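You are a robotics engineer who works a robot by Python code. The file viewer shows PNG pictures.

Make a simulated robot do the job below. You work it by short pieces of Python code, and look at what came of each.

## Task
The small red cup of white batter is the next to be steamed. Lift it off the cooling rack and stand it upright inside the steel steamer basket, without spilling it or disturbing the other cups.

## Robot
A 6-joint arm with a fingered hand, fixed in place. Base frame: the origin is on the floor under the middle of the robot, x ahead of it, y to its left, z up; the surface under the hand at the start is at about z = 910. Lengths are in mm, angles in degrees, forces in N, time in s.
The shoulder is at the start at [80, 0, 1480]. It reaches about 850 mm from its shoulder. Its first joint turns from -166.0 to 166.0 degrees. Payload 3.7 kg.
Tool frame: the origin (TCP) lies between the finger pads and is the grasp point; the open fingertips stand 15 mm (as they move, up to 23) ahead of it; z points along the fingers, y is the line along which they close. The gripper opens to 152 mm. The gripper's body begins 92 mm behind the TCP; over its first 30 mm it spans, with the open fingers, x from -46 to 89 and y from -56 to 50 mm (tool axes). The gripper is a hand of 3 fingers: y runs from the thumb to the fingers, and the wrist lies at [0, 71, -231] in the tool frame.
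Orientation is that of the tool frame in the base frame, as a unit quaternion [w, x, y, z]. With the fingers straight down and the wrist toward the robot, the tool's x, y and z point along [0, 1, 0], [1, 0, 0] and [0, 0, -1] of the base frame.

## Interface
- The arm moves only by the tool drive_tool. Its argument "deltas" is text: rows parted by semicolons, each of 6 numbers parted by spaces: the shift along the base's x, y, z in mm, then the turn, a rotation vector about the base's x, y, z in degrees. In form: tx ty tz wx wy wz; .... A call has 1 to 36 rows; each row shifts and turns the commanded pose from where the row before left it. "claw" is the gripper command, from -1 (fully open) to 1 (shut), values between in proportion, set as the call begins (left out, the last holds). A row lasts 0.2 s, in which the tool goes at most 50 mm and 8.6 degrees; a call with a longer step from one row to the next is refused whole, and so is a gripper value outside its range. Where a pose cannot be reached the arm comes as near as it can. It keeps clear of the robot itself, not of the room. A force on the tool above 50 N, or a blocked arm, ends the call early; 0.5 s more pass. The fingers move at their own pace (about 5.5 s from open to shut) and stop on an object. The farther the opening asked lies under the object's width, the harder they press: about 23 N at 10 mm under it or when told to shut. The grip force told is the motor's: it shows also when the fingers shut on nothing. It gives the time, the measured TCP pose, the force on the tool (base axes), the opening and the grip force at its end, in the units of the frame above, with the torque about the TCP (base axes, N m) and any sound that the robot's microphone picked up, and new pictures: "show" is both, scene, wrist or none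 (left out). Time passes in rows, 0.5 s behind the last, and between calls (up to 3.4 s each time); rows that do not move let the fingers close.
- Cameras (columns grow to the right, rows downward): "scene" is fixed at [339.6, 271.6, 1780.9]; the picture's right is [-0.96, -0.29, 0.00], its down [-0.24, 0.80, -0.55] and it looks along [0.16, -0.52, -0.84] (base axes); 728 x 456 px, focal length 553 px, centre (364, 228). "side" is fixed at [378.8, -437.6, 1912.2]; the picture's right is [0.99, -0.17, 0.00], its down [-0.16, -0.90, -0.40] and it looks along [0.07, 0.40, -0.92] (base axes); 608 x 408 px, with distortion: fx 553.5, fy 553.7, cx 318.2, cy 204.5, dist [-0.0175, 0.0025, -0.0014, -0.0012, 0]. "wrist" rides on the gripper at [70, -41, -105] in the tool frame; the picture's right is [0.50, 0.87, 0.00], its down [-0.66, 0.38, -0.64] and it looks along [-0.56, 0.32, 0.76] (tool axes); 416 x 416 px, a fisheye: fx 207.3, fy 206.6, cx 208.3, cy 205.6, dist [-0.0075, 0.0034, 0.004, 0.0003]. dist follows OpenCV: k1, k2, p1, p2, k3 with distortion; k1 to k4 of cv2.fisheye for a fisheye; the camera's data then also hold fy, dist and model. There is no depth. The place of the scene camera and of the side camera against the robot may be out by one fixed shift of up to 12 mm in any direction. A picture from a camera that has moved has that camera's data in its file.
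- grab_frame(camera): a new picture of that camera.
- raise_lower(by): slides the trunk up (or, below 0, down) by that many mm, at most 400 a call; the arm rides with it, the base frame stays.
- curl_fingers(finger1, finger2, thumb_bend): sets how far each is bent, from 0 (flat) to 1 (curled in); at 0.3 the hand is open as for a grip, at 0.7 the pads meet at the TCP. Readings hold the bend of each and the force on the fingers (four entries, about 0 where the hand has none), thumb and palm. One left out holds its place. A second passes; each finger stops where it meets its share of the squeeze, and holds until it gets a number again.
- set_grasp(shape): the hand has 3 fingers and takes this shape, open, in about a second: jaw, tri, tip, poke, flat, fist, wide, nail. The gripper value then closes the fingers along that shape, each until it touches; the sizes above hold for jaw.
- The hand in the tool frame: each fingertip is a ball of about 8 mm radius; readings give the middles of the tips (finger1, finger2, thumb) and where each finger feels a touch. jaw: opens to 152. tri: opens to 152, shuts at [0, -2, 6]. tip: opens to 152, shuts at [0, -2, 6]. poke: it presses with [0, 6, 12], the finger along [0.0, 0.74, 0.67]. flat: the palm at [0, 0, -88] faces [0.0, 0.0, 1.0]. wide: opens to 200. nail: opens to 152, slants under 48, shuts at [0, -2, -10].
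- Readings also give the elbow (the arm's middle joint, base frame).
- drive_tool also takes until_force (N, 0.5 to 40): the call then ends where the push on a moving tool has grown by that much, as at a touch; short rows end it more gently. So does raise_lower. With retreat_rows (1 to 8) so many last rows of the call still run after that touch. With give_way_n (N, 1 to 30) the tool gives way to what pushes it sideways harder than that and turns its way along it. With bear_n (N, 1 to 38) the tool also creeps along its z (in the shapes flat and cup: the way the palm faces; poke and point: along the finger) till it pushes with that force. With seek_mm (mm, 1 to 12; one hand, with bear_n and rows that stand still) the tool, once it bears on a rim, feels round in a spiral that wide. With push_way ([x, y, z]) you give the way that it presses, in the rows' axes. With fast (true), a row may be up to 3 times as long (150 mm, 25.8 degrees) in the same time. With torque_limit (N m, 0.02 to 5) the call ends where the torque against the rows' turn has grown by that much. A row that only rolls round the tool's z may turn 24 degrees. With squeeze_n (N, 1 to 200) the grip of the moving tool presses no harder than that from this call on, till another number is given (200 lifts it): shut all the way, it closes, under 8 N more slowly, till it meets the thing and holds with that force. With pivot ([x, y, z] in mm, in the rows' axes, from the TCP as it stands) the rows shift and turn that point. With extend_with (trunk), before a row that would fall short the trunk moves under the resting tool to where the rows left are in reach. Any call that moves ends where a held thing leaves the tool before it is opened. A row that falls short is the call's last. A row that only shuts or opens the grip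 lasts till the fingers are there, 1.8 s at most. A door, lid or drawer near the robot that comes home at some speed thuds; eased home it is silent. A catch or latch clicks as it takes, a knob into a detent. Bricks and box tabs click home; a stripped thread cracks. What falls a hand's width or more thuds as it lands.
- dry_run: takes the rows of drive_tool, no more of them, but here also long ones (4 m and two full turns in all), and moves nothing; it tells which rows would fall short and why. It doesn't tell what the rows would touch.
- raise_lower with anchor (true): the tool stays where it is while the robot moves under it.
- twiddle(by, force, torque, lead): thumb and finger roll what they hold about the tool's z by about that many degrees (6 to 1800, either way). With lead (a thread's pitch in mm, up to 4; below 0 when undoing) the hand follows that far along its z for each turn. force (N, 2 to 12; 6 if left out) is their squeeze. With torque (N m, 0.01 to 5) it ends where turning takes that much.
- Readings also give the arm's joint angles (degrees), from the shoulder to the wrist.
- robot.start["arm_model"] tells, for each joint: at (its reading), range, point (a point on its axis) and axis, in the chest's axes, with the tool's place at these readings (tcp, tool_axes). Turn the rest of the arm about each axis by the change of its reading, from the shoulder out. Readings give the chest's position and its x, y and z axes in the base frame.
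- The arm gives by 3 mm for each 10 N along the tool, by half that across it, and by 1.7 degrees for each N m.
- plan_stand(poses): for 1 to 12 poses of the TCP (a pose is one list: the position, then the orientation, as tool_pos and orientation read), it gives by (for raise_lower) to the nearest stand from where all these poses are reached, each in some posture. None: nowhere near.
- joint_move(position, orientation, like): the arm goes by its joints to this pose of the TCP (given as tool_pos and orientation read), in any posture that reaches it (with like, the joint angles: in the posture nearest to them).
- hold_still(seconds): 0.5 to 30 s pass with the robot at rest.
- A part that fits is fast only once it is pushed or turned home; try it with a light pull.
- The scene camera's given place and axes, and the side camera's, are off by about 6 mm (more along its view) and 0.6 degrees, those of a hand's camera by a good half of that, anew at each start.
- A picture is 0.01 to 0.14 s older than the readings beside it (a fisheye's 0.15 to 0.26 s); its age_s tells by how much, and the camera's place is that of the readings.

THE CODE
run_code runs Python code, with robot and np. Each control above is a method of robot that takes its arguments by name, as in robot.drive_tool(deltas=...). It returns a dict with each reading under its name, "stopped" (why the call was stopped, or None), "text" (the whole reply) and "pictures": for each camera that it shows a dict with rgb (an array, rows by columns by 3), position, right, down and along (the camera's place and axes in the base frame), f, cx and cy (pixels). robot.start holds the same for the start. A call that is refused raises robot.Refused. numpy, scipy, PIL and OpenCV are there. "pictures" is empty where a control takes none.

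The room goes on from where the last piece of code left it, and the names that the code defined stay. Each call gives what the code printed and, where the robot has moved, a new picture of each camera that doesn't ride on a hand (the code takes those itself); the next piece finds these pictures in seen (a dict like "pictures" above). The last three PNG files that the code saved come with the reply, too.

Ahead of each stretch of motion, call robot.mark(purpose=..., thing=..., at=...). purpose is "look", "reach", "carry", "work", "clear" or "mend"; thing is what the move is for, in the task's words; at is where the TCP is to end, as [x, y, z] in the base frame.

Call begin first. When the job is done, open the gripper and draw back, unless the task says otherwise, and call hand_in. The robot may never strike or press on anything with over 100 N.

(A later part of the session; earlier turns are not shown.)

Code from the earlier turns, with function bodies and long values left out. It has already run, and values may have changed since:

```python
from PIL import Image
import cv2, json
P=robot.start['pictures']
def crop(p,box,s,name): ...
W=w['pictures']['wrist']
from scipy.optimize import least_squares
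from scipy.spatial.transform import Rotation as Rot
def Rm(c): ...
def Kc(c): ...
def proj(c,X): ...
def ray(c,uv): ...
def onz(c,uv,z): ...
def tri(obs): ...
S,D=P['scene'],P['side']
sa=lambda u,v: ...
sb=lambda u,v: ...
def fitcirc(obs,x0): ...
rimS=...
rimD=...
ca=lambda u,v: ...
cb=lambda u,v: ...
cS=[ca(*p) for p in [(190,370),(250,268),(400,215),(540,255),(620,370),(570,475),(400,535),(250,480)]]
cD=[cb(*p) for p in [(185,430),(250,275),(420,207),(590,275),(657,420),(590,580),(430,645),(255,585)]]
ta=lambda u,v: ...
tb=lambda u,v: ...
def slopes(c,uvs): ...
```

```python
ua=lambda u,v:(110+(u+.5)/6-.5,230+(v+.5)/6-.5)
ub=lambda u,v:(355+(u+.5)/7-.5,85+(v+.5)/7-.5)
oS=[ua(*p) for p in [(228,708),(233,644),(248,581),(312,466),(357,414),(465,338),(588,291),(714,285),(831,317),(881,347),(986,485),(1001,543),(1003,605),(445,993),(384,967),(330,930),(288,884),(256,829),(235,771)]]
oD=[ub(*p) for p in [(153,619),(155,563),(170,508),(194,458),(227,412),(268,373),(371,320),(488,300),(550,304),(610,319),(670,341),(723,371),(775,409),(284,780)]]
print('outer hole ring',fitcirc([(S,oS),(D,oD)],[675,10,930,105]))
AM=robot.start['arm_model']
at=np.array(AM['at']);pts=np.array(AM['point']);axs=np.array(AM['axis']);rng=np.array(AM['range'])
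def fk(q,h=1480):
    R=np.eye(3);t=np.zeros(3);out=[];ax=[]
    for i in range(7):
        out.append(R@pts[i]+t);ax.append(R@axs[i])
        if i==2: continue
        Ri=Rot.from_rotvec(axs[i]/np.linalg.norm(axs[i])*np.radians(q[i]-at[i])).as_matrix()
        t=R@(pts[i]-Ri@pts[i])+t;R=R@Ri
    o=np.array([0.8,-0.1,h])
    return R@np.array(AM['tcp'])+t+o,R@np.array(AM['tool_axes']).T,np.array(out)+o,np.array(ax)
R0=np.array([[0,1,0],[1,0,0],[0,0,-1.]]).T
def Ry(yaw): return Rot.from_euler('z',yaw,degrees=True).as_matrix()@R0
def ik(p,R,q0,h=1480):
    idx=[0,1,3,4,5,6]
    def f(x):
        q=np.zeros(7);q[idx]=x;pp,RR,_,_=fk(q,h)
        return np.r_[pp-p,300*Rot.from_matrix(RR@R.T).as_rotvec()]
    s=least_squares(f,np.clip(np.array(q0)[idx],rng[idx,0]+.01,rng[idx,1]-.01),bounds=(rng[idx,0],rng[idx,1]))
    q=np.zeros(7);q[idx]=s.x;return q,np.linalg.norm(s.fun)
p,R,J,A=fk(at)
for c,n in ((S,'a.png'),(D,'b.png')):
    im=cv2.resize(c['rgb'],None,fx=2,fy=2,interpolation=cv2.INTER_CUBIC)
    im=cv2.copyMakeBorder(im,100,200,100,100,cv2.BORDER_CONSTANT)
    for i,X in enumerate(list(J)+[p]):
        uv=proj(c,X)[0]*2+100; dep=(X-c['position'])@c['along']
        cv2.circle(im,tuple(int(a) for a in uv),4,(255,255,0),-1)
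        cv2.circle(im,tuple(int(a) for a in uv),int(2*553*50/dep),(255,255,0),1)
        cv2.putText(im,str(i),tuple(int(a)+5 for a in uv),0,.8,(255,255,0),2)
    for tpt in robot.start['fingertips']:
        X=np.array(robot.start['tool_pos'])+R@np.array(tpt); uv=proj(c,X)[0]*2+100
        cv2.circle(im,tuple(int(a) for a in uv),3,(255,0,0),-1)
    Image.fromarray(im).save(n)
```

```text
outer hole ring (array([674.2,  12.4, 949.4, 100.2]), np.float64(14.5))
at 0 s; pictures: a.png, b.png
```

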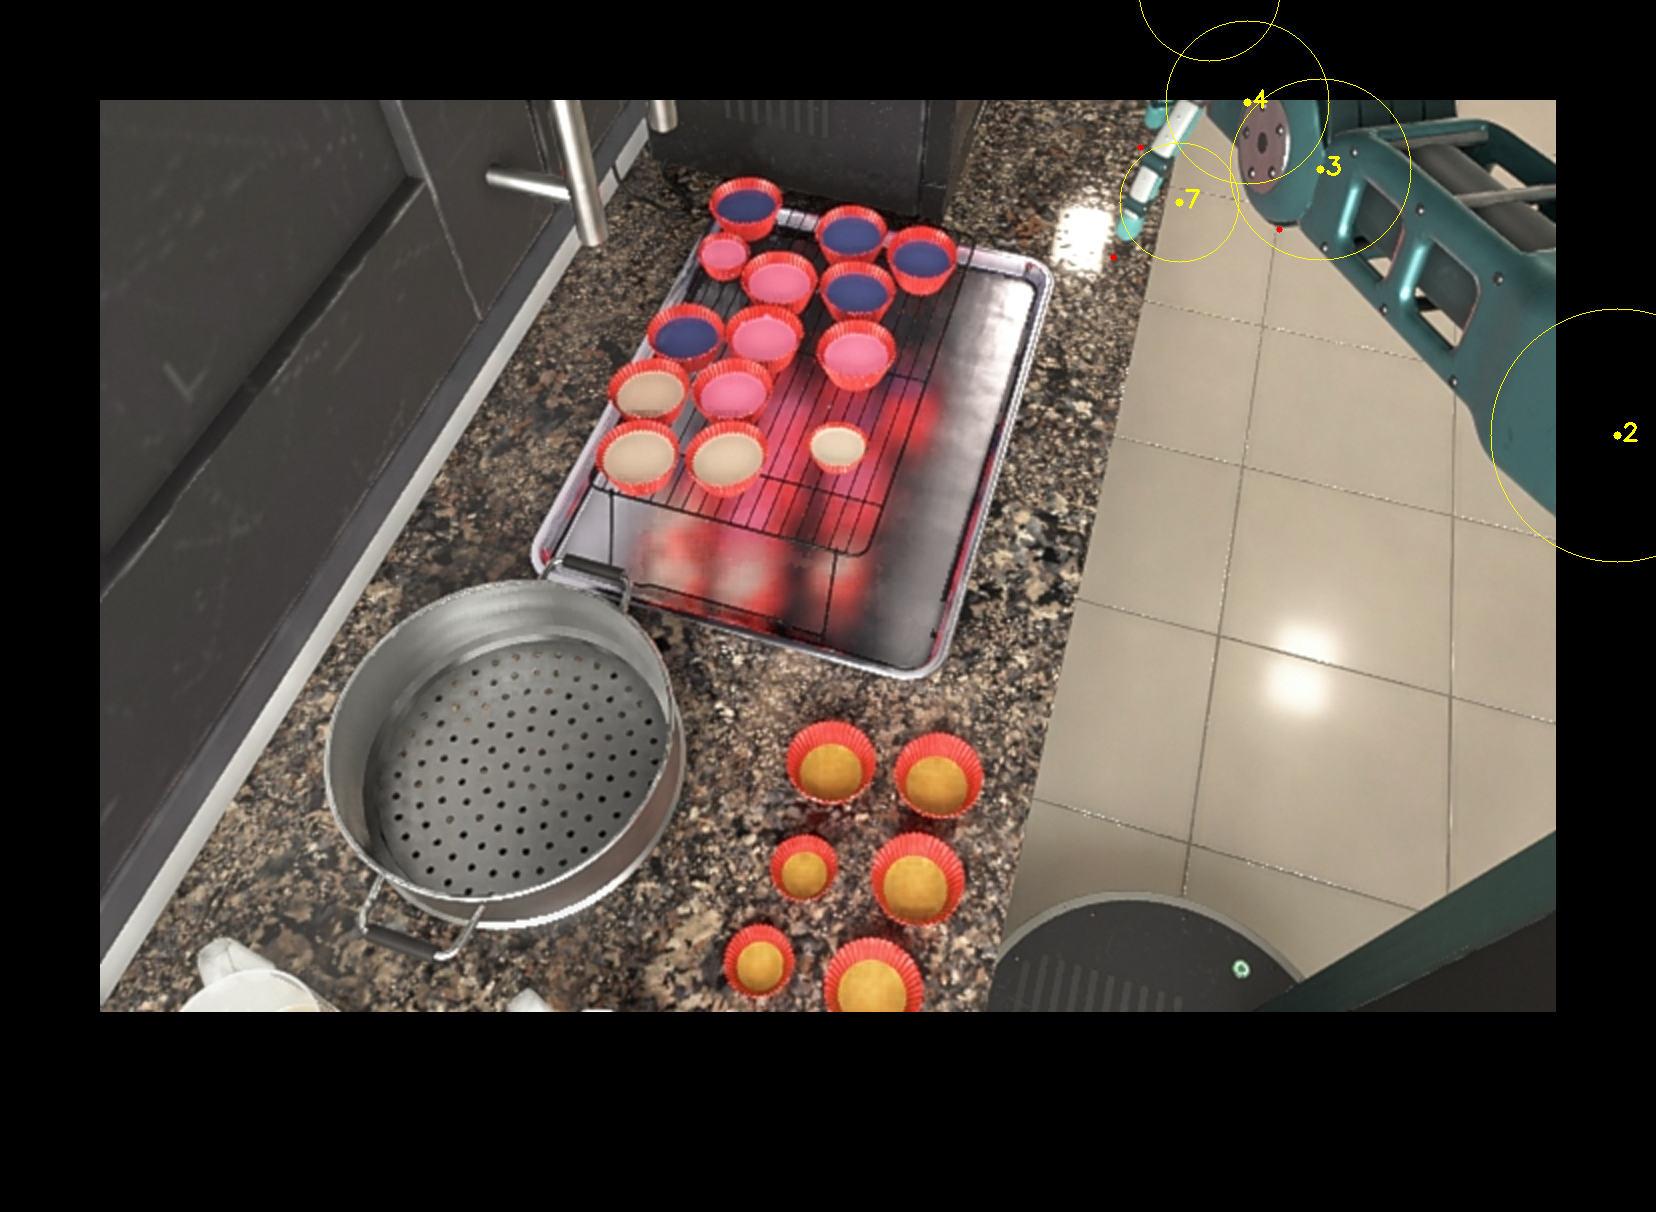

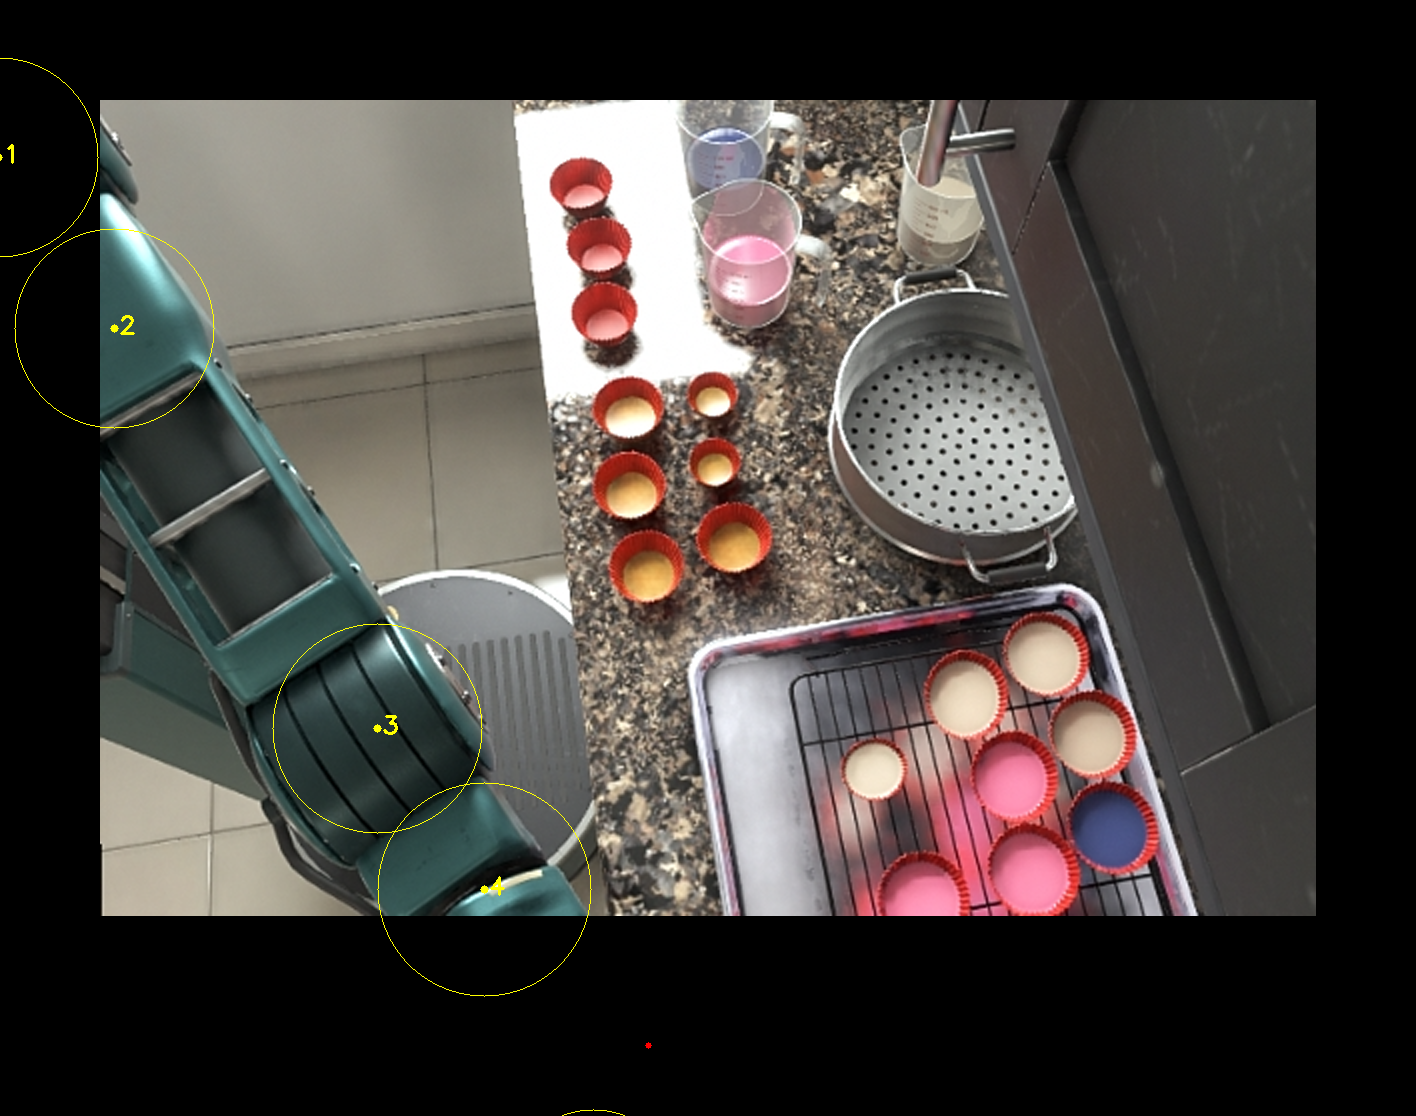

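```python
print('centre hole',tri([(S,ua(620,627)),(D,ub(520,616))]))
print('outer hole ring',fitcirc([(S,oS),(D,oD[:-1])],[675,10,930,105]))
for c,o in((S,oS),(D,oD)):
    X=onz(c,o,949); print(np.hypot(X[:,0]-674,X[:,1]-12).round())
print('wrist proj cup',proj(W,[508,-298,1050])*2,'pink',proj(W,[521,-397,1060])*2)
crop(W,(296,60,416,240),7,'a.png')
for name,p in (('hover',(508,-298,1120)),('grasp',(508,-298,1050)),('over',(665,10,1090)),('place',(665,10,975))):
    for yaw in (-210,-180,-150,-120,-90,-60,-30,0,30,60,90,120,150,180):
        best=[]
        for q6 in (-150,-75,0,75,150):
            q0=at.copy();q0[6]=q6;q0[4]=0;q0[5]=-60
            q,e=ik(np.array(p),Ry(yaw),q0); best.append((round(e,1),tuple(q.round())))
        e,q=min(best); _,_,J,_=fk(q)
        print(name,yaw,e,np.array(q),J[3].round(),J[5].round())
```

```text
centre hole (array([675.4,  12. , 942.2]), [array([-1.1, -0.4]), array([-0.9,  0.4])])
outer hole ring (array([674.5,  11.5, 944.9, 102.3]), np.float64(2.5))
[100. 100. 100.  99.  99.  99. 100. 101. 102. 102. 104. 104. 104. 104.
 103. 103. 102. 101. 101.]
[101. 101. 100.  99.  99.  99.  99. 100. 100. 100. 101. 101. 102.  85.]
wrist proj cup [[835.99686275 212.50047556]] pink [[780.78887869 315.44141474]]
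hover -210 17.0 [ 37.  34.   0.  93.   6. -88. 172.] [ 256. -132. 1217.] [ 440. -271. 1346.]
hover -180 0.0 [ 40.  37.   0.  89.  24. -93. 149.] [ 260. -150. 1229.] [ 438. -299. 1354.]
hover -150 0.0 [  42.   41.    0.   79.   39. -103.  123.] [ 267. -167. 1246.] [ 448. -331. 1346.]
hover -120 2.8 [  42.   48.    0.   64.   44. -115.   96.] [ 287. -185. 1278.] [ 477. -356. 1343.]
hover -90 19.5 [  41.   76.    0.    2.   30. -107.   51.] [ 337. -223. 1432.] [ 525. -386. 1343.]
hover -60 6.9 [  38.   76.    0.    2.   16. -115.   24.] [ 348. -209. 1432.] [ 544. -362. 1343.]
hover -30 20.4 [  34.   76.    0.    2.   -3. -115.   -5.] [ 362. -190. 1432.] [ 569. -329. 1343.]
hover 0 7.4 [  31.   77.    0.    2.  -21. -114.  -33.] [ 373. -175. 1437.] [ 587. -304. 1353.]
hover 30 26.9 [  28.   76.    0.    2.  -34. -103.  -59.] [ 381. -159. 1432.] [ 600. -276. 1343.]
hover 60 0.0 [  27.   46.    0.   70.  -44. -111. -105.] [ 321. -122. 1268.] [ 544. -236. 1351.]
hover 90 0.0 [  28.   40.    0.   83.  -35.  -99. -131.] [ 298. -115. 1241.] [ 509. -227. 1354.]
hover 120 0.0 [  31.   36.    0.   91.  -18.  -90. -157.] [ 277. -118. 1225.] [ 474. -236. 1354.]
hover 150 17.0 [ 37.  34.   0.  93.   6. -88. 172.] [ 256. -132. 1217.] [ 440. -271. 1346.]
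hover 180 0.0 [ 40.  37.   0.  89.  24. -93. 149.] [ 260. -150. 1229.] [ 438. -299. 1354.]
grasp -210 11.3 [ 37.  30.   0.  85.   6. -75. 172.] [ 241. -121. 1202.] [ 443. -272. 1281.]
grasp -180 0.0 [ 40.  32.   0.  81.  25. -81. 143.] [ 242. -135. 1209.] [ 437. -299. 1279.]
grasp -150 0.0 [ 42.  38.   0.  71.  38. -93. 115.] [ 257. -159. 1233.] [ 450. -332. 1285.]
grasp -120 0.0 [  43.   46.    0.   55.   41. -106.   87.] [ 278. -184. 1268.] [ 471. -364. 1284.]
grasp -90 0.0 [  41.   56.    0.   33.   32. -114.   56.] [ 309. -198. 1318.] [ 506. -370. 1279.]
grasp -60 9.1 [  38.   65.    0.   13.   16. -115.   24.] [ 336. -199. 1368.] [ 532. -353. 1279.]
grasp -30 13.6 [  34.   67.    0.   10.   -3. -115.   -5.] [ 353. -183. 1379.] [ 557. -321. 1286.]
grasp 0 5.1 [  31.   65.    0.   13.  -21. -112.  -33.] [ 359. -167. 1368.] [ 572. -295. 1279.]
grasp 30 0.0 [  28.   52.    0.   41.  -36. -113.  -67.] [ 337. -136. 1298.] [ 570. -260. 1276.]
grasp 60 0.0 [  27.   43.    0.   61.  -41. -102.  -97.] [ 311. -117. 1254.] [ 545. -236. 1284.]
grasp 90 0.0 [  28.   35.    0.   75.  -35.  -89. -124.] [ 279. -105. 1221.] [ 507. -226. 1277.]
grasp 120 0.0 [  31.   31.    0.   83.  -18.  -79. -153.] [ 257. -106. 1206.] [ 474. -236. 1280.]
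grasp 150 11.3 [ 37.  30.   0.  85.   6. -75. 172.] [ 241. -121. 1202.] [ 443. -272. 1281.]
grasp 180 0.0 [ 40.  32.   0.  81.  25. -81. 143.] [ 242. -135. 1209.] [ 437. -299. 1279.]
over -210 0.0 [  -5.   45.    0.   65.  -22.  -76. -146.] [ 346.   23. 1264.] [ 603.   46. 1320.]
over -180 29.0 [  -3.   43.    0.   68.   -6.  -72. -172.] [ 339.   14. 1254.] [ 595.   27. 1315.]
over -150 0.0 [  3.  45.   0.  65.  21. -76. 148.] [ 346.  -14. 1264.] [ 604.  -27. 1320.]
over -120 0.0 [  5.  51.   0.  52.  36. -85. 117.] [ 367.  -25. 1293.] [ 629.  -48. 1317.]
over -90 1.2 [  6.  69.   0.  13.  40. -88.  81.] [ 410.  -34. 1390.] [ 663.  -61. 1319.]
over -60 27.1 [   5.   70.    0.   13.   33. -103.   57.] [ 412.  -29. 1396.] [ 667.  -51. 1330.]
over -30 45.4 [   2.   70.    0.   13.   19. -113.   31.] [ 413.  -11. 1396.] [ 669.  -20. 1330.]
over 0 52.6 [  -1.   72.    0.    9.    1. -115.    1.] [ 416.    6. 1408.] [ 669.   10. 1332.]
over 30 46.2 [  -4.   70.    0.   13.  -18. -114.  -29.] [ 413.   23. 1396.] [ 668.   41. 1330.]
over 60 28.6 [  -7.   70.    0.   13.  -32. -104.  -55.] [ 411.   41. 1396.] [ 665.   72. 1330.]
over 90 3.0 [ -8.  69.   0.  13. -40. -89. -79.] [ 409.   46. 1390.] [ 661.   82. 1319.]
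over 120 0.0 [  -7.   52.    0.   51.  -37.  -86. -115.] [ 369.   35. 1298.] [ 630.   68. 1322.]
over 150 0.0 [  -5.   45.    0.   65.  -22.  -76. -146.] [ 346.   23. 1264.] [ 603.   46. 1320.]
over 180 29.0 [  -3.   43.    0.   68.   -6.  -72. -172.] [ 339.   14. 1254.] [ 595.   27. 1315.]
place -210 0.0 [  -5.   45.    0.   39.  -27.  -53. -135.] [ 346.   23. 1264.] [ 602.   46. 1201.]
place -180 18.4 [  -3.   43.    0.   44.   -6.  -47. -172.] [ 339.   14. 1254.] [ 598.   27. 1206.]
place -150 0.0 [  3.  45.   0.  40.  26. -53. 137.] [ 346.  -14. 1264.] [ 604.  -27. 1206.]
place -120 7.2 [  5.  58.   0.  13.  43. -59.  96.] [ 388.  -27. 1329.] [ 623.  -47. 1211.]
place -90 33.3 [  6.  59.   0.  13.  41. -76.  73.] [ 390.  -32. 1334.] [ 626.  -57. 1220.]
place -60 57.5 [  5.  60.   0.  13.  32. -91.  51.] [ 393.  -27. 1340.] [ 632.  -48. 1230.]
place -30 74.5 [   2.   60.    0.   13.   18. -101.   27.] [ 394.  -11. 1340.] [ 634.  -19. 1230.]
place 0 80.9 [  -1.   61.    0.   13.    1. -105.    1.] [ 396.    6. 1345.] [ 638.   10. 1239.]
place 30 75.3 [  -4.   61.    0.   13.  -17. -101.  -25.] [ 395.   22. 1345.] [ 637.   39. 1239.]
place 60 58.8 [ -6.  60.   0.  13. -31. -92. -49.] [ 392.   33. 1340.] [ 631.   58. 1230.]
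place 90 34.9 [ -8.  59.   0.  13. -40. -78. -71.] [ 388.   43. 1334.] [ 624.   76. 1220.]
place 120 8.8 [ -7.  58.   0.  13. -43. -60. -94.] [ 386.   38. 1329.] [ 621.   66. 1211.]
place 150 0.0 [  -5.   45.    0.   39.  -27.  -53. -135.] [ 346.   23. 1264.] [ 602.   46. 1201.]
place 180 18.4 [  -3.   43.    0.   44.   -6.  -47. -172.] [ 339.   14. 1254.] [ 598.   27. 1206.]
at 0 s; pictures: a.png
```

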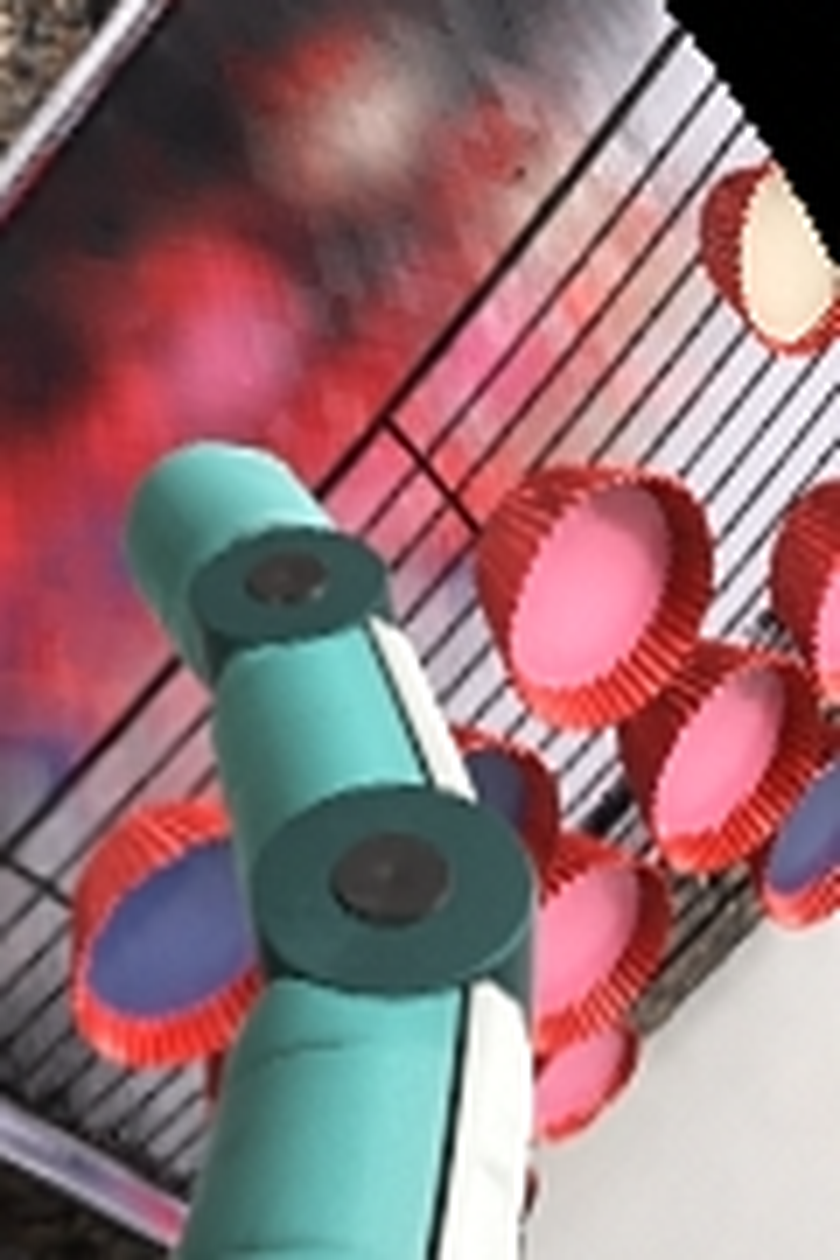

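```python
crop(S,(495,0,565,80),12,'a.png')
wa=lambda u,v:(296+(u+.5)/7-.5,60+(v+.5)/7-.5)
w2=lambda u,v:((u+.5)/2-.5,(v+.5)/2-.5)
def adj(c,dp,dr):
    c2=dict(c);Rr=Rot.from_rotvec(np.radians(dr)).as_matrix()
    c2['position']=c['position']+dp
    for k in('right','down','along'):c2[k]=Rr@c[k]
    return c2
def Rq(q): return Rot.from_quat([q[1],q[2],q[3],q[0]]).as_matrix()
def tipsw(r): return np.array(r['tool_pos'])+np.array(r['fingertips'])@Rq(r['orientation']).T
T0=tipsw(robot.start)
print('tips in wrist',proj(W,T0)*2)
WR={'W0':(W,Rq(robot.start['orientation']))}
OBS={'cup':dict(S=ca(405,374),D=cb(421,426),W0=wa(795,258)),
'white2':dict(S=sa(700,471),D=sb(459,711)),'white3':dict(S=sa(566,469),D=sb(579,651)),
'pink':dict(S=sa(895,312),D=sb(396,1015),W0=wa(610,604)),
'pinkc':dict(S=sa(757,291),D=sb(561,977),W0=wa(738,768)),
'rackmid':dict(S=sa(1001,361),W0=wa(384,420)),
'rackx':dict(S=sa(932,547),D=sb(216,787)),
'hn':dict(S=sa(500,640),D=sb(535,530)),'hf':dict(S=sa(212,1203),D=sb(405,84)),
'y1':dict(S=sa(856,948),D=sb(110,492)),'y2':dict(S=sa(816,1099),D=sb(83,374)),'y3':dict(S=sa(750,1238),D=sb(80,272)),
'hole':dict(S=ua(620,627),D=ub(520,616)),
'chandle':dict(S=ta(845,40),D=tb(253,120))}
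KN=[(T0[0],'S',(514.5,64.5))]
def cams(x):
    C={'S':adj(S,x[0:3]+x[3:6],x[6:9]),'D':adj(D,x[0:3]+x[9:12],x[12:15])}
    for k,(w,R) in WR.items(): C[k]=adj(w,R@x[15:18],R@x[18:21])
    return C
sig=np.array([6]*3+[3.5]*3+[.4]*3+[3.5]*3+[.4]*3+[2]*3+[.25]*3)
def BA():
    names=list(OBS);C=cams(np.zeros(21))
    X0=np.array([tri([(C[k],uv) for k,uv in OBS[n].items()])[0] for n in names])
    def f(x):
        C=cams(x);X=x[21:].reshape(-1,3);r=list(x[:21]/sig)
        for n,Xi in zip(names,X):
            for k,uv in OBS[n].items(): r+=list((proj(C[k],Xi)[0]-uv)/.6)
        for Xi,k,uv in KN: r+=list((proj(C[k],Xi)[0]-uv)/.8)
        return np.array(r)
    s=least_squares(f,np.r_[np.zeros(21),X0.ravel()],loss='soft_l1',f_scale=2)
    print(s.x[:21].round(2),'cost',s.cost,'max',np.abs(s.fun[21:]).max())
    sd=np.sqrt(np.diag(np.linalg.inv(s.jac.T@s.jac)))[21:].reshape(-1,3)
    for n,Xi,e in zip(names,s.x[21:].reshape(-1,3),sd): print(n,Xi.round(1),e.round(1))
    return s.x
xb=BA();C=cams(xb)
print('steamer rim',fitcirc([(C['S'],rimS),(C['D'],rimD)],[675,10,1020,120]))
print('cup rim',fitcirc([(C['S'],cS),(C['D'],cD)],[508,-298,1050,26]))
```

```text
tips in wrist [[651.11774528 280.08995249]
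 [418.10006778 526.65049149]
 [188.73589162 280.41215745]]
[-0.51  6.95 -9.32  1.18  2.45 -1.42  0.59  0.16  0.52 -1.36 -0.26 -1.13
  0.02 -0.02  0.13 -0.74  1.17 -0.87 -0.09 -0.01  0.18] cost 9.778780271654995 max 1.4149304182765832
cup [ 511.4 -288.  1022.7] [2.2 2.4 3. ]
white2 [ 596.  -243.5 1030. ] [2.8 2.8 3.4]
white3 [ 668.7 -222.2 1029.7] [3.3 2.9 3.5]
pink [ 525.8 -389.5 1031.6] [2.3 2.4 3.1]
pinkc [ 612.3 -384.3 1030.5] [2.9 2.5 3.3]
rackmid [ 460.5 -400.4 1000. ] [2.  2.3 3.3]
rackx [ 462.6 -255.1  997.2] [2.1 2.7 3.5]
hn [ 680.3 -133.6  977.9] [3.7 3.3 4.1]
hf [680.4 189.8 978.1] [4.6 5.3 5.4]
y1 [440.4 -42.7 915.8] [2.6 3.6 4.6]
y2 [435.9  42.4 916.6] [2.8 4.1 4.9]
y3 [445.6 117.8 917.4] [3.1 4.7 5.3]
hole [679.9  28.8 913.4] [4.2 4.3 5.2]
chandle [ 530.5  -87.3 1472.2] [2.7 3.6 4.5]
steamer rim (array([679.2,  28.4, 996.8, 129.7]), np.float64(2.8))
cup rim (array([ 511.4, -287.8, 1023.7,   25.5]), np.float64(1.6))
at 0 s; pictures: a.png
```

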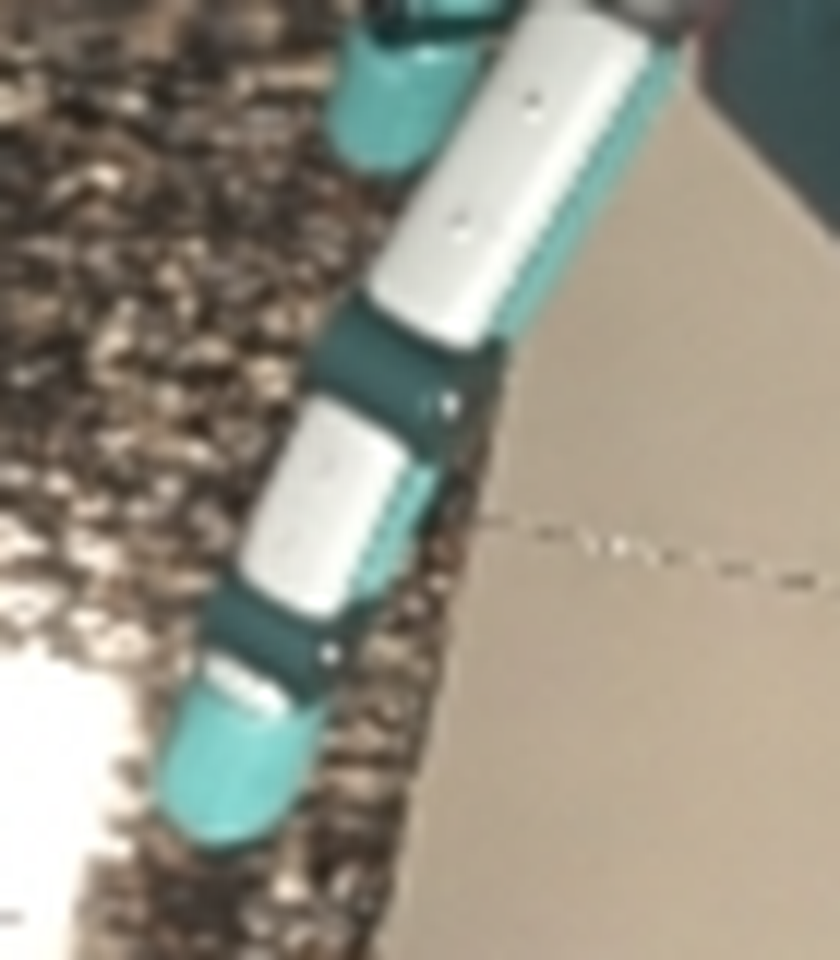

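```python
def rows(ps,Rs):
    out=[]
    for i in range(1,len(ps)):
        d=ps[i]-ps[i-1];w=np.degrees(Rot.from_matrix(Rs[i]@Rs[i-1].T).as_rotvec())
        out.append(' '.join('%.3f'%a for a in np.r_[d,w]))
    return '; '.join(out)
def ease(n): 
    t=np.linspace(0,1,n+1);return .5-.5*np.cos(np.pi*t)
def bez(cp,s):
    from math import comb
    cp=np.array(cp,float);n=len(cp)-1
    return sum(comb(n,i)*((1-s)**(n-i)*s**i)[:,None]*cp[i] for i in range(n+1))
def slerp(Ra,Rb,s):
    w=Rot.from_matrix(Rb@Ra.T).as_rotvec();return [Rot.from_rotvec(w*a).as_matrix()@Ra for a in s]
r=robot.start
p0=np.array(r['tool_pos']);Ra=Rq(r['orientation'])
s=ease(24)
ps=bez([p0,(380,-420,1150),(505,-294,1135),(511,-288,1080)],s);Rs=slerp(Ra,Ry(125),s)
d1=rows(ps,Rs)
print(robot.dry_run(deltas=d1)['text'])
q=at.copy()
for p,R in list(zip(ps,Rs))[::2]:
    q,e=ik(p,R,q);_,_,J,_=fk(q);print(p.round(),round(e,1),q.round(),J[3].round(),J[5].round())
way=[(p0,Ra),((511,-288,1080),Ry(125)),((511,-288,1024),Ry(125)),((511,-288,1080),Ry(125)),((655,25,1070),Ry(158)),((655,25,935),Ry(158))]
print(robot.dry_run(deltas=rows([np.array(a,float) for a,b in way],[b for a,b in way]))['text'])
for p,R in way[1:]:
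    q,e=ik(np.array(p),R,q);_,_,J,_=fk(q);print(p,round(e,1),q.round(),J[3].round(),J[5].round())
for x in (570,580,590,600):
    def onx(c,uv): 
        d=ray(c,uv)[0]; return (c['position']+d*(x-c['position'][0])/d[0]).round()
    print(x,onx(C['S'],ta(520,485)),onx(C['D'],tb(372,290)),'gap',onx(C['S'],ta(665,90)),onx(C['D'],tb(335,25)))
```

```text
would fall short: row 3, 4, 5, 6, 7 (row 3: joint 5 at its end (1 is at the shoulder); short by 11.0 mm and 3.0 degrees; another posture of the arm reaches the last pose; with extend_with the robot looks for a place from which the rows are in reach)
fingertips at the last pose, as now bent (base frame): [[427.0, -295.0, 1076.0], [546.0, -211.0, 1076.0], [559.0, -357.0, 1076.0]]
[ 279. -531. 1171.] 0.0 [  63.   69.    0.   31.  -39. -115.  -75.] [ 231. -295. 1390.] [ 350. -530. 1402.]
[ 285. -525. 1170.] 2.2 [  62.   68.    0.   34.  -40. -115.  -78.] [ 234. -291. 1382.] [ 356. -524. 1400.]
[ 300. -509. 1167.] 8.4 [  60.   64.    0.   40.  -41. -115.  -83.] [ 242. -279. 1363.] [ 373. -506. 1395.]
[ 325. -482. 1162.] 12.7 [  56.   58.    0.   52.  -44. -115.  -93.] [ 253. -255. 1329.] [ 396. -469. 1387.]
[ 357. -447. 1156.] 8.3 [  51.   51.    0.   67.  -45. -115. -103.] [ 262. -222. 1292.] [ 420. -414. 1382.]
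[ 394. -408. 1148.] 0.0 [  45.   46.    0.   77.  -45. -114. -113.] [ 272. -189. 1267.] [ 443. -357. 1378.]
[ 431. -370. 1138.] 0.0 [  39.   42.    0.   82.  -42. -109. -121.] [ 279. -159. 1250.] [ 463. -307. 1369.]
[ 463. -337. 1127.] 0.0 [  34.   39.    0.   86.  -38. -103. -129.] [ 282. -136. 1237.] [ 476. -268. 1358.]
[ 486. -313. 1114.] 0.0 [  31.   37.    0.   87.  -32.  -97. -137.] [ 279. -120. 1227.] [ 482. -242. 1345.]
[ 501. -298. 1102.] 0.0 [  30.   35.    0.   88.  -26.  -91. -145.] [ 274. -111. 1219.] [ 481. -230. 1332.]
[ 508. -291. 1091.] 0.0 [  30.   33.    0.   89.  -21.  -87. -152.] [ 268. -107. 1213.] [ 477. -228. 1321.]
[ 511. -288. 1083.] 0.0 [  30.   32.    0.   89.  -17.  -84. -157.] [ 263. -106. 1209.] [ 472. -229. 1313.]
[ 511. -288. 1080.] 0.0 [  31.   32.    0.   89.  -16.  -83. -159.] [ 261. -106. 1208.] [ 470. -230. 1311.]
would fall short: row 1 (row 1: joint 5 at its end (1 is at the shoulder); short by 341.0 mm and 123.0 degrees; another posture of the arm reaches the last pose; with extend_with the robot looks for a place from which the rows are in reach)
fingertips at the last pose, as now bent (base frame): [[588.0, -27.0, 931.0], [643.0, 109.0, 931.0], [732.0, -6.0, 931.0]]
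(511, -288, 1080) 0.0 [  31.   32.    0.   89.  -16.  -83. -159.] [ 261. -106. 1208.] [ 470. -230. 1311.]
(511, -288, 1024) 0.0 [  31.   29.    0.   81.  -16.  -73. -156.] [ 248.  -99. 1198.] [ 470. -230. 1255.]
(511, -288, 1080) 0.0 [  31.   32.    0.   89.  -16.  -83. -159.] [ 261. -106. 1208.] [ 470. -230. 1311.]
(655, 25, 1070) 0.0 [  -6.   42.    0.   68.  -18.  -73. -153.] [ 332.   25. 1248.] [ 589.   52. 1301.]
(655, 25, 935) 0.0 [  -6.   45.    0.   31.  -26.  -42. -138.] [ 345.   27. 1263.] [ 589.   52. 1166.]
570 [ 570.   58. 1428.] [ 570. -129. 1426.] gap [ 570.  -52. 1472.] [ 570.  -48. 1466.]
580 [ 580.   48. 1414.] [ 580. -113. 1401.] gap [ 580.  -67. 1459.] [ 580.  -28. 1444.]
590 [ 590.   38. 1399.] [ 590.  -97. 1377.] gap [ 590.  -81. 1446.] [ 590.   -8. 1421.]
600 [ 600.   29. 1384.] [ 600.  -82. 1352.] gap [ 600.  -96. 1433.] [ 600.   12. 1399.]
at 0 s; pictures: scene, side
```

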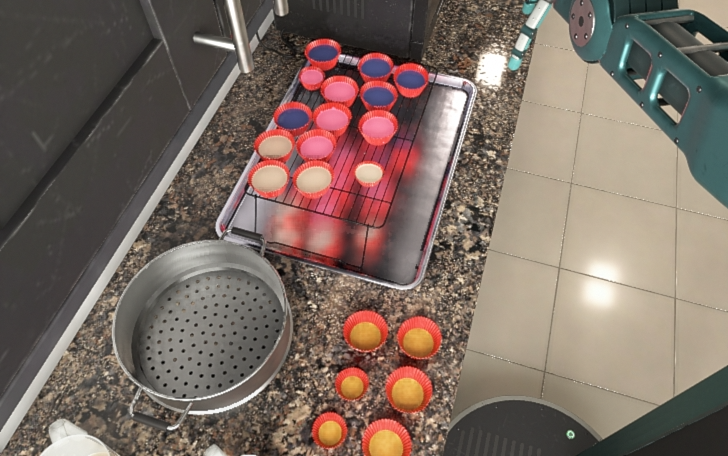

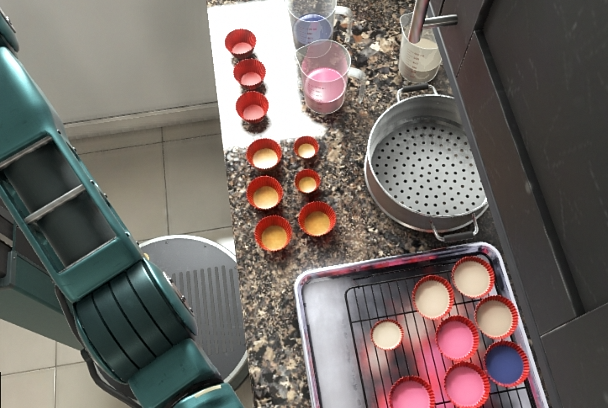

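```python
s=ease(24)
ps=bez([p0,(305,-505,1110),(490,-312,1115),(511,-288,1075)],s);Rs=slerp(Ra,Ry(125),1-(1-s)**1.25)
d1=rows(ps,Rs)
print(np.array([[float(a) for a in x.split()] for x in d1.split(';')]).max(0))
s=ease(26)
ps=bez([p0,(305,-505,1110),(490,-312,1115),(511,-288,1075)],s);Rs=slerp(Ra,Ry(125),1-(1-s)**1.25)
d1=rows(ps,Rs)
print(np.array([[float(a) for a in x.split()] for x in d1.split(';')]).max(0))
print(robot.dry_run(deltas=d1)['text'])
q=at.copy()
for p,R in list(zip(ps,Rs))[::2]:
    q,e=ik(p,R,q);_,_,J,_=fk(q);print(p.round(),round(e,1),q.round(),J[3].round(),J[5].round())
way=[((511,-288,1075),Ry(125)),((511,-288,1024),Ry(125)),((511,-288,1075),Ry(125)),((560,-130,1075),Ry(140)),((658,25,1060),Ry(160)),((658,25,935),Ry(160))]
print(robot.dry_run(deltas=d1+'; '+rows([np.array(a,float) for a,b in way],[b for a,b in way]))['text'])
```

```text
[ 2.0331e+01  2.1260e+01 -5.1100e-01  6.0000e-03  1.2000e-02  8.7990e+00]
[ 1.8785e+01  1.9645e+01 -4.3600e-01  6.0000e-03  1.1000e-02  8.1220e+00]
every row is in reach
fingertips at the last pose, as now bent (base frame): [[427.0, -295.0, 1071.0], [546.0, -212.0, 1071.0], [559.0, -357.0, 1071.0]]
[ 279. -531. 1171.] 0.0 [  63.   69.    0.   31.  -39. -115.  -75.] [ 231. -295. 1390.] [ 350. -530. 1402.]
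[ 281. -530. 1168.] 0.0 [  63.   67.    0.   34.  -40. -115.  -78.] [ 231. -292. 1381.] [ 351. -526. 1399.]
[ 285. -525. 1161.] 0.0 [  62.   63.    0.   42.  -42. -114.  -85.] [ 232. -282. 1357.] [ 355. -513. 1392.]
[ 296. -514. 1151.] 0.0 [  60.   58.    0.   52.  -43. -111.  -95.] [ 234. -266. 1327.] [ 363. -490. 1381.]
[ 315. -494. 1140.] 0.0 [  57.   51.    0.   63.  -43. -108. -106.] [ 237. -243. 1295.] [ 374. -455. 1370.]
[ 343. -465. 1129.] 0.0 [  53.   46.    0.   73.  -41. -105. -117.] [ 242. -214. 1266.] [ 390. -412. 1359.]
[ 378. -428. 1119.] 0.0 [  48.   41.    0.   81.  -37. -101. -127.] [ 247. -185. 1243.] [ 408. -364. 1350.]
[ 416. -389. 1111.] 0.0 [  43.   37.    0.   86.  -33.  -97. -135.] [ 252. -158. 1228.] [ 427. -319. 1342.]
[ 450. -353. 1103.] 0.0 [  38.   35.    0.   89.  -28.  -93. -142.] [ 257. -136. 1219.] [ 444. -282. 1334.]
[ 478. -324. 1096.] 0.0 [  34.   33.    0.   90.  -24.  -90. -148.] [ 260. -122. 1214.] [ 457. -256. 1326.]
[ 496. -304. 1088.] 0.0 [  32.   32.    0.   89.  -20.  -87. -153.] [ 261. -113. 1211.] [ 465. -241. 1319.]
[ 506. -294. 1081.] 0.0 [  31.   32.    0.   89.  -17.  -84. -156.] [ 261. -108. 1209.] [ 469. -233. 1312.]
[ 510. -289. 1077.] 0.0 [  31.   31.    0.   88.  -16.  -83. -158.] [ 260. -106. 1207.] [ 470. -231. 1307.]
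[ 511. -288. 1075.] 0.0 [  31.   31.    0.   88.  -16.  -82. -159.] [ 260. -105. 1207.] [ 470. -230. 1306.]
every row is in reach
fingertips at the last pose, as now bent (base frame): [[593.0, -29.0, 931.0], [643.0, 108.0, 931.0], [736.0, -4.0, 931.0]]
at 0 s; pictures: scene, side
```

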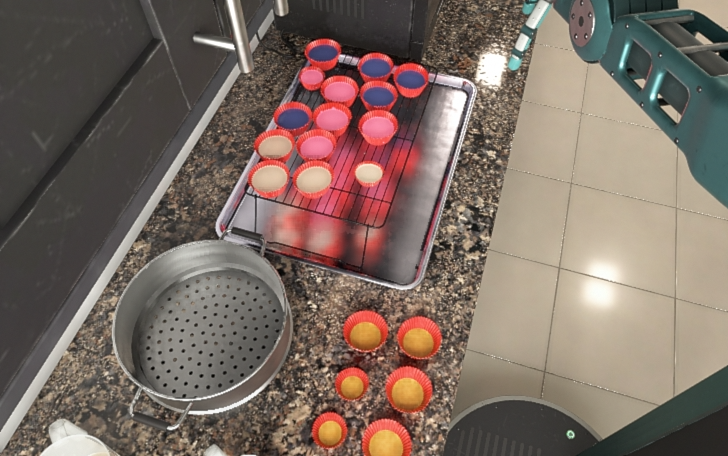

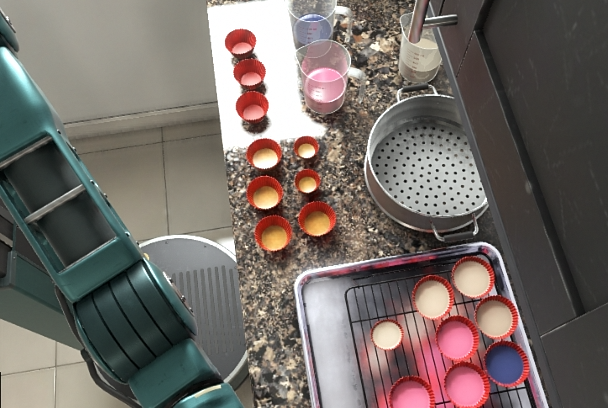

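```python
robot.mark(purpose='reach',thing='small red cup of white batter',at=[511,-288,1025])
r1=robot.drive_tool(deltas=d1,claw=0.02)
print(r1['text'])
def grab():
    return {k:robot.grab_frame(camera=k)['pictures'][k] for k in('scene','side','wrist')}
G1=grab()
crop(G1['wrist'],(0,0,416,416),3,'a.png')
crop(G1['scene'],(290,80,450,220),7,'b.png')
print({a:b for a,b in G1['wrist'].items() if a!='rgb'})
```

```text
time: 5.7
tool_pos: [512.1, -287.4, 1077.8]
orientation: [-0.002, -0.3, 0.954, 0.0]
ft_force: [-0.3, 0.7, 1.1]
ft_torque: [-0.01, 0.0, 0.02]
finger_gap: 74.7
grasp_force: 0.0
shape: jaw
bend: [0.51, 0.51, 0.5]
finger forces: [0.0, 0.1, 0.0, 0.0, 0.0, 0.1]
fingertips: [[38.3, 22.8, 6.4], [-39.9, 23.5, 5.1], [0.1, -46.0, 6.1]]
joint angles: [30.4, 31.8, 0.0, 88.1, -15.9, -83.0, -158.7]
elbow: [261.5, -104.9, 1205.3]
joints allow a turn about the tool's z of: [80.0, -10.0]
trunk travel left (down, up): [-840.0, 0.0]
chest position: [0.9, 0.1, 1479.9]
chest axes: [[1.0, 0.0, -0.0001], [0.0, 1.0, 0.0001], [0.0001, -0.0001, 1.0]]
{'position': array([ 476.5, -360.7, 1182.8]), 'right': array([-0.9057,  0.4239,  0.0041]), 'down': array([0.3274, 0.6934, 0.6418]), 'along': array([ 0.2692,  0.5827, -0.7668]), 'f': 207.3, 'cx': 208.3, 'cy': 205.6, 'fy': 206.6, 'dist': array([-0.0075,  0.0034,  0.004 ,  0.0003]), 'model': 'fisheye', 'age_s': 0.197}
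at 6 s; pictures: scene, side, a.png, b.png
```

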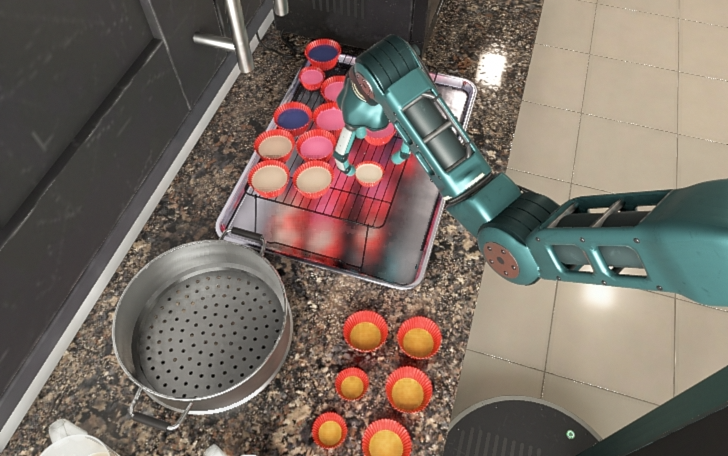

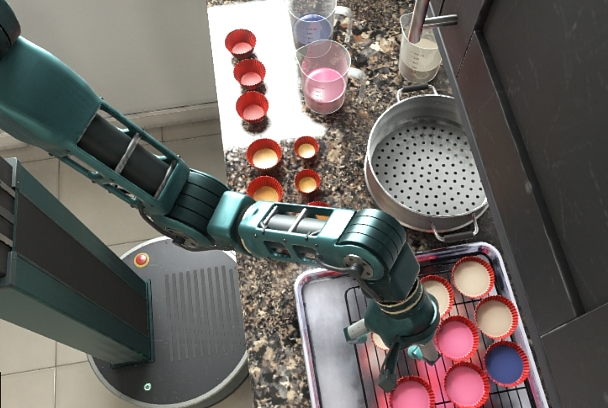

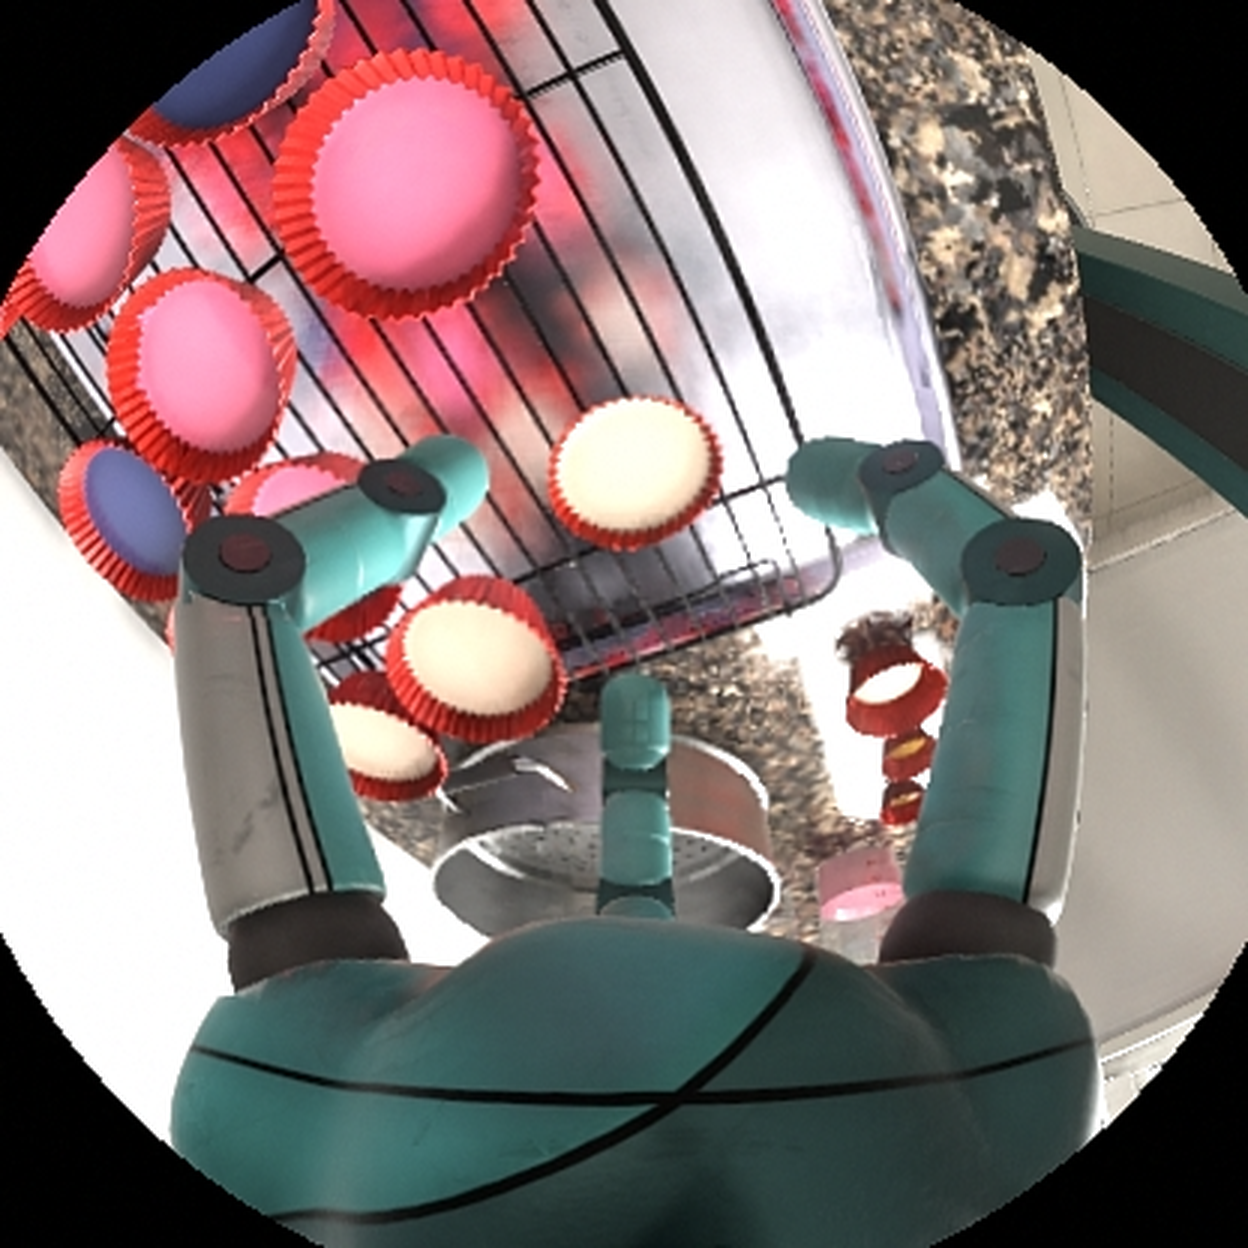

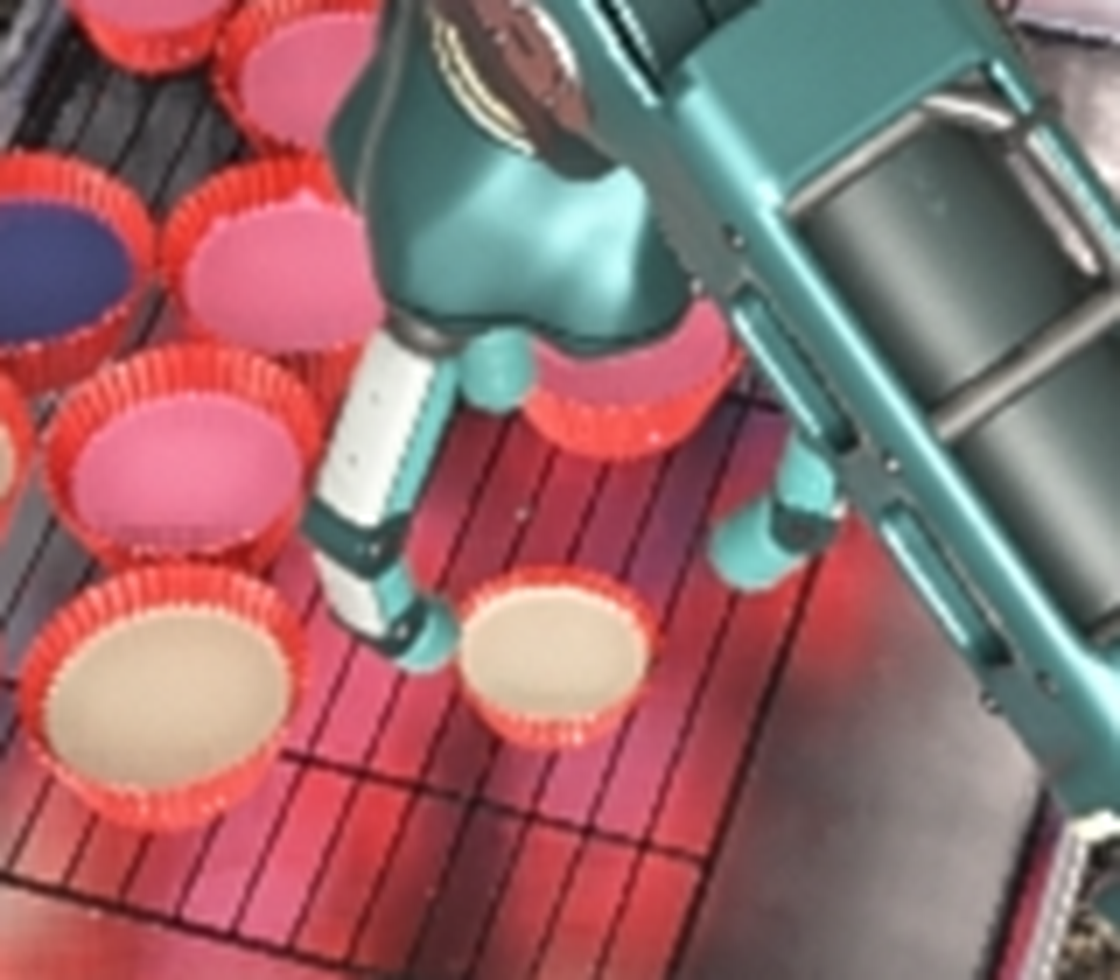

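```python
w3=lambda u,v:((u+.5)/3-.5,(v+.5)/3-.5)
s7=lambda u,v:(290+(u+.5)/7-.5,80+(v+.5)/7-.5)
W1=G1['wrist'];WR['W1']=(W1,Rq(r1['orientation']))
T1=tipsw(r1);print(T1)
print('tips S pred',(proj(C['S'],T1)-[290,80]+.5)*7,'tips W',(proj(W1,T1)+.5)*3)
OBS['cup']['W1']=w3(636,474);OBS['pink']['W1']=w3(406,185);OBS['white2']['W1']=w3(477,670)
OBS['rackmid']['W1']=w3(628,50)
KN=[(T0[0],'S',(495+222/12-.5,782/12-.5)),(T0[1],'S',(495+384/12-.5,118/12-.5)),(T1[0],'S',s7(748,552)),(T1[1],'S',s7(421,636)),(T1[2],'S',s7(497,377))]
xb=BA();C=cams(xb)
cW=[w3(*p) for p in [(549,478),(572,425),(632,395),(695,412),(723,465),(695,522),(630,552),(572,530)]]
print('steamer rim',fitcirc([(C['S'],rimS),(C['D'],rimD)],[675,10,1020,120]))
rimW=[w3(*p) for p in [(434,885),(460,848),(520,826),(580,820),(700,832),(755,858),(778,895)]]
print('steamer rim',fitcirc([(C['S'],rimS),(C['D'],rimD),(C['W1'],rimW)],[675,10,1020,120]))
print('cup rim',fitcirc([(C['S'],cS),(C['D'],cD),(C['W1'],cW)],[508,-298,1050,26]))
print('cup base near edge',onz(C['S'],ca(392,590),999), onz(C['W0'],wa(703,215),999))
```

```text
[[ 467.61990561 -290.63147622 1071.57354317]
 [ 531.34929728 -245.29959205 1072.57599728]
 [ 538.32196456 -325.18554573 1071.64523697]]
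tips S pred [[739.52105028 548.75314879]
 [418.69608771 627.04824789]
 [495.7313036  374.25552033]] tips W [[805.9155236  494.95929906]
 [621.91930775 718.75272907]
 [426.85447647 491.11255357]]
[-0.5   8.03 -6.01  2.58  2.94 -0.64  0.68  0.13  0.27 -2.79 -0.44 -1.21
  0.06 -0.02 -0.14 -1.31 -2.9  -6.64  0.03 -0.02  0.19] cost 18.89898955222386 max 1.7817950132586446
cup [ 511.  -286.4 1024.9] [1.  1.  1.9]
white2 [ 595.7 -242.8 1031. ] [1.3 1.2 2.1]
white3 [ 668.8 -221.8 1031.9] [1.6 1.5 2.6]
pink [ 524.4 -388.8 1033.4] [1.1 1.  2.2]
pinkc [ 611.5 -383.9 1032.7] [1.5 1.4 2.5]
rackmid [ 460.  -400.1 1000.4] [0.8 0.8 2.1]
rackx [ 462.2 -253.7  999.3] [1.1 1.3 2.5]
hn [ 680.9 -133.   979.9] [1.8 1.6 2.9]
hf [682.6 190.9 980.3] [2.6 2.6 4.2]
y1 [441.  -40.7 917.9] [1.5 1.7 3.3]
y2 [436.9  44.5 918.6] [1.7 1.9 3.6]
y3 [447.  120.  919.5] [1.8 2.2 3.9]
hole [681.3  29.7 915.4] [2.2 2.2 3.8]
chandle [ 530.8  -86.5 1475.3] [2.1 2.1 3.2]
steamer rim (array([680.6,  29.2, 999. , 130. ]), np.float64(2.9))
steamer rim (array([ 680.1,   29.4, 1000.4,  129.5]), np.float64(4.1))
cup rim (array([ 511.1, -286.3, 1026.5,   25.5]), np.float64(1.8))
cup base near edge [[ 509.20817945 -273.66094087  999.        ]] [[ 501.29010512 -289.98000357  999.        ]]
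at 6 s; pictures: none, as the robot has not moved
```

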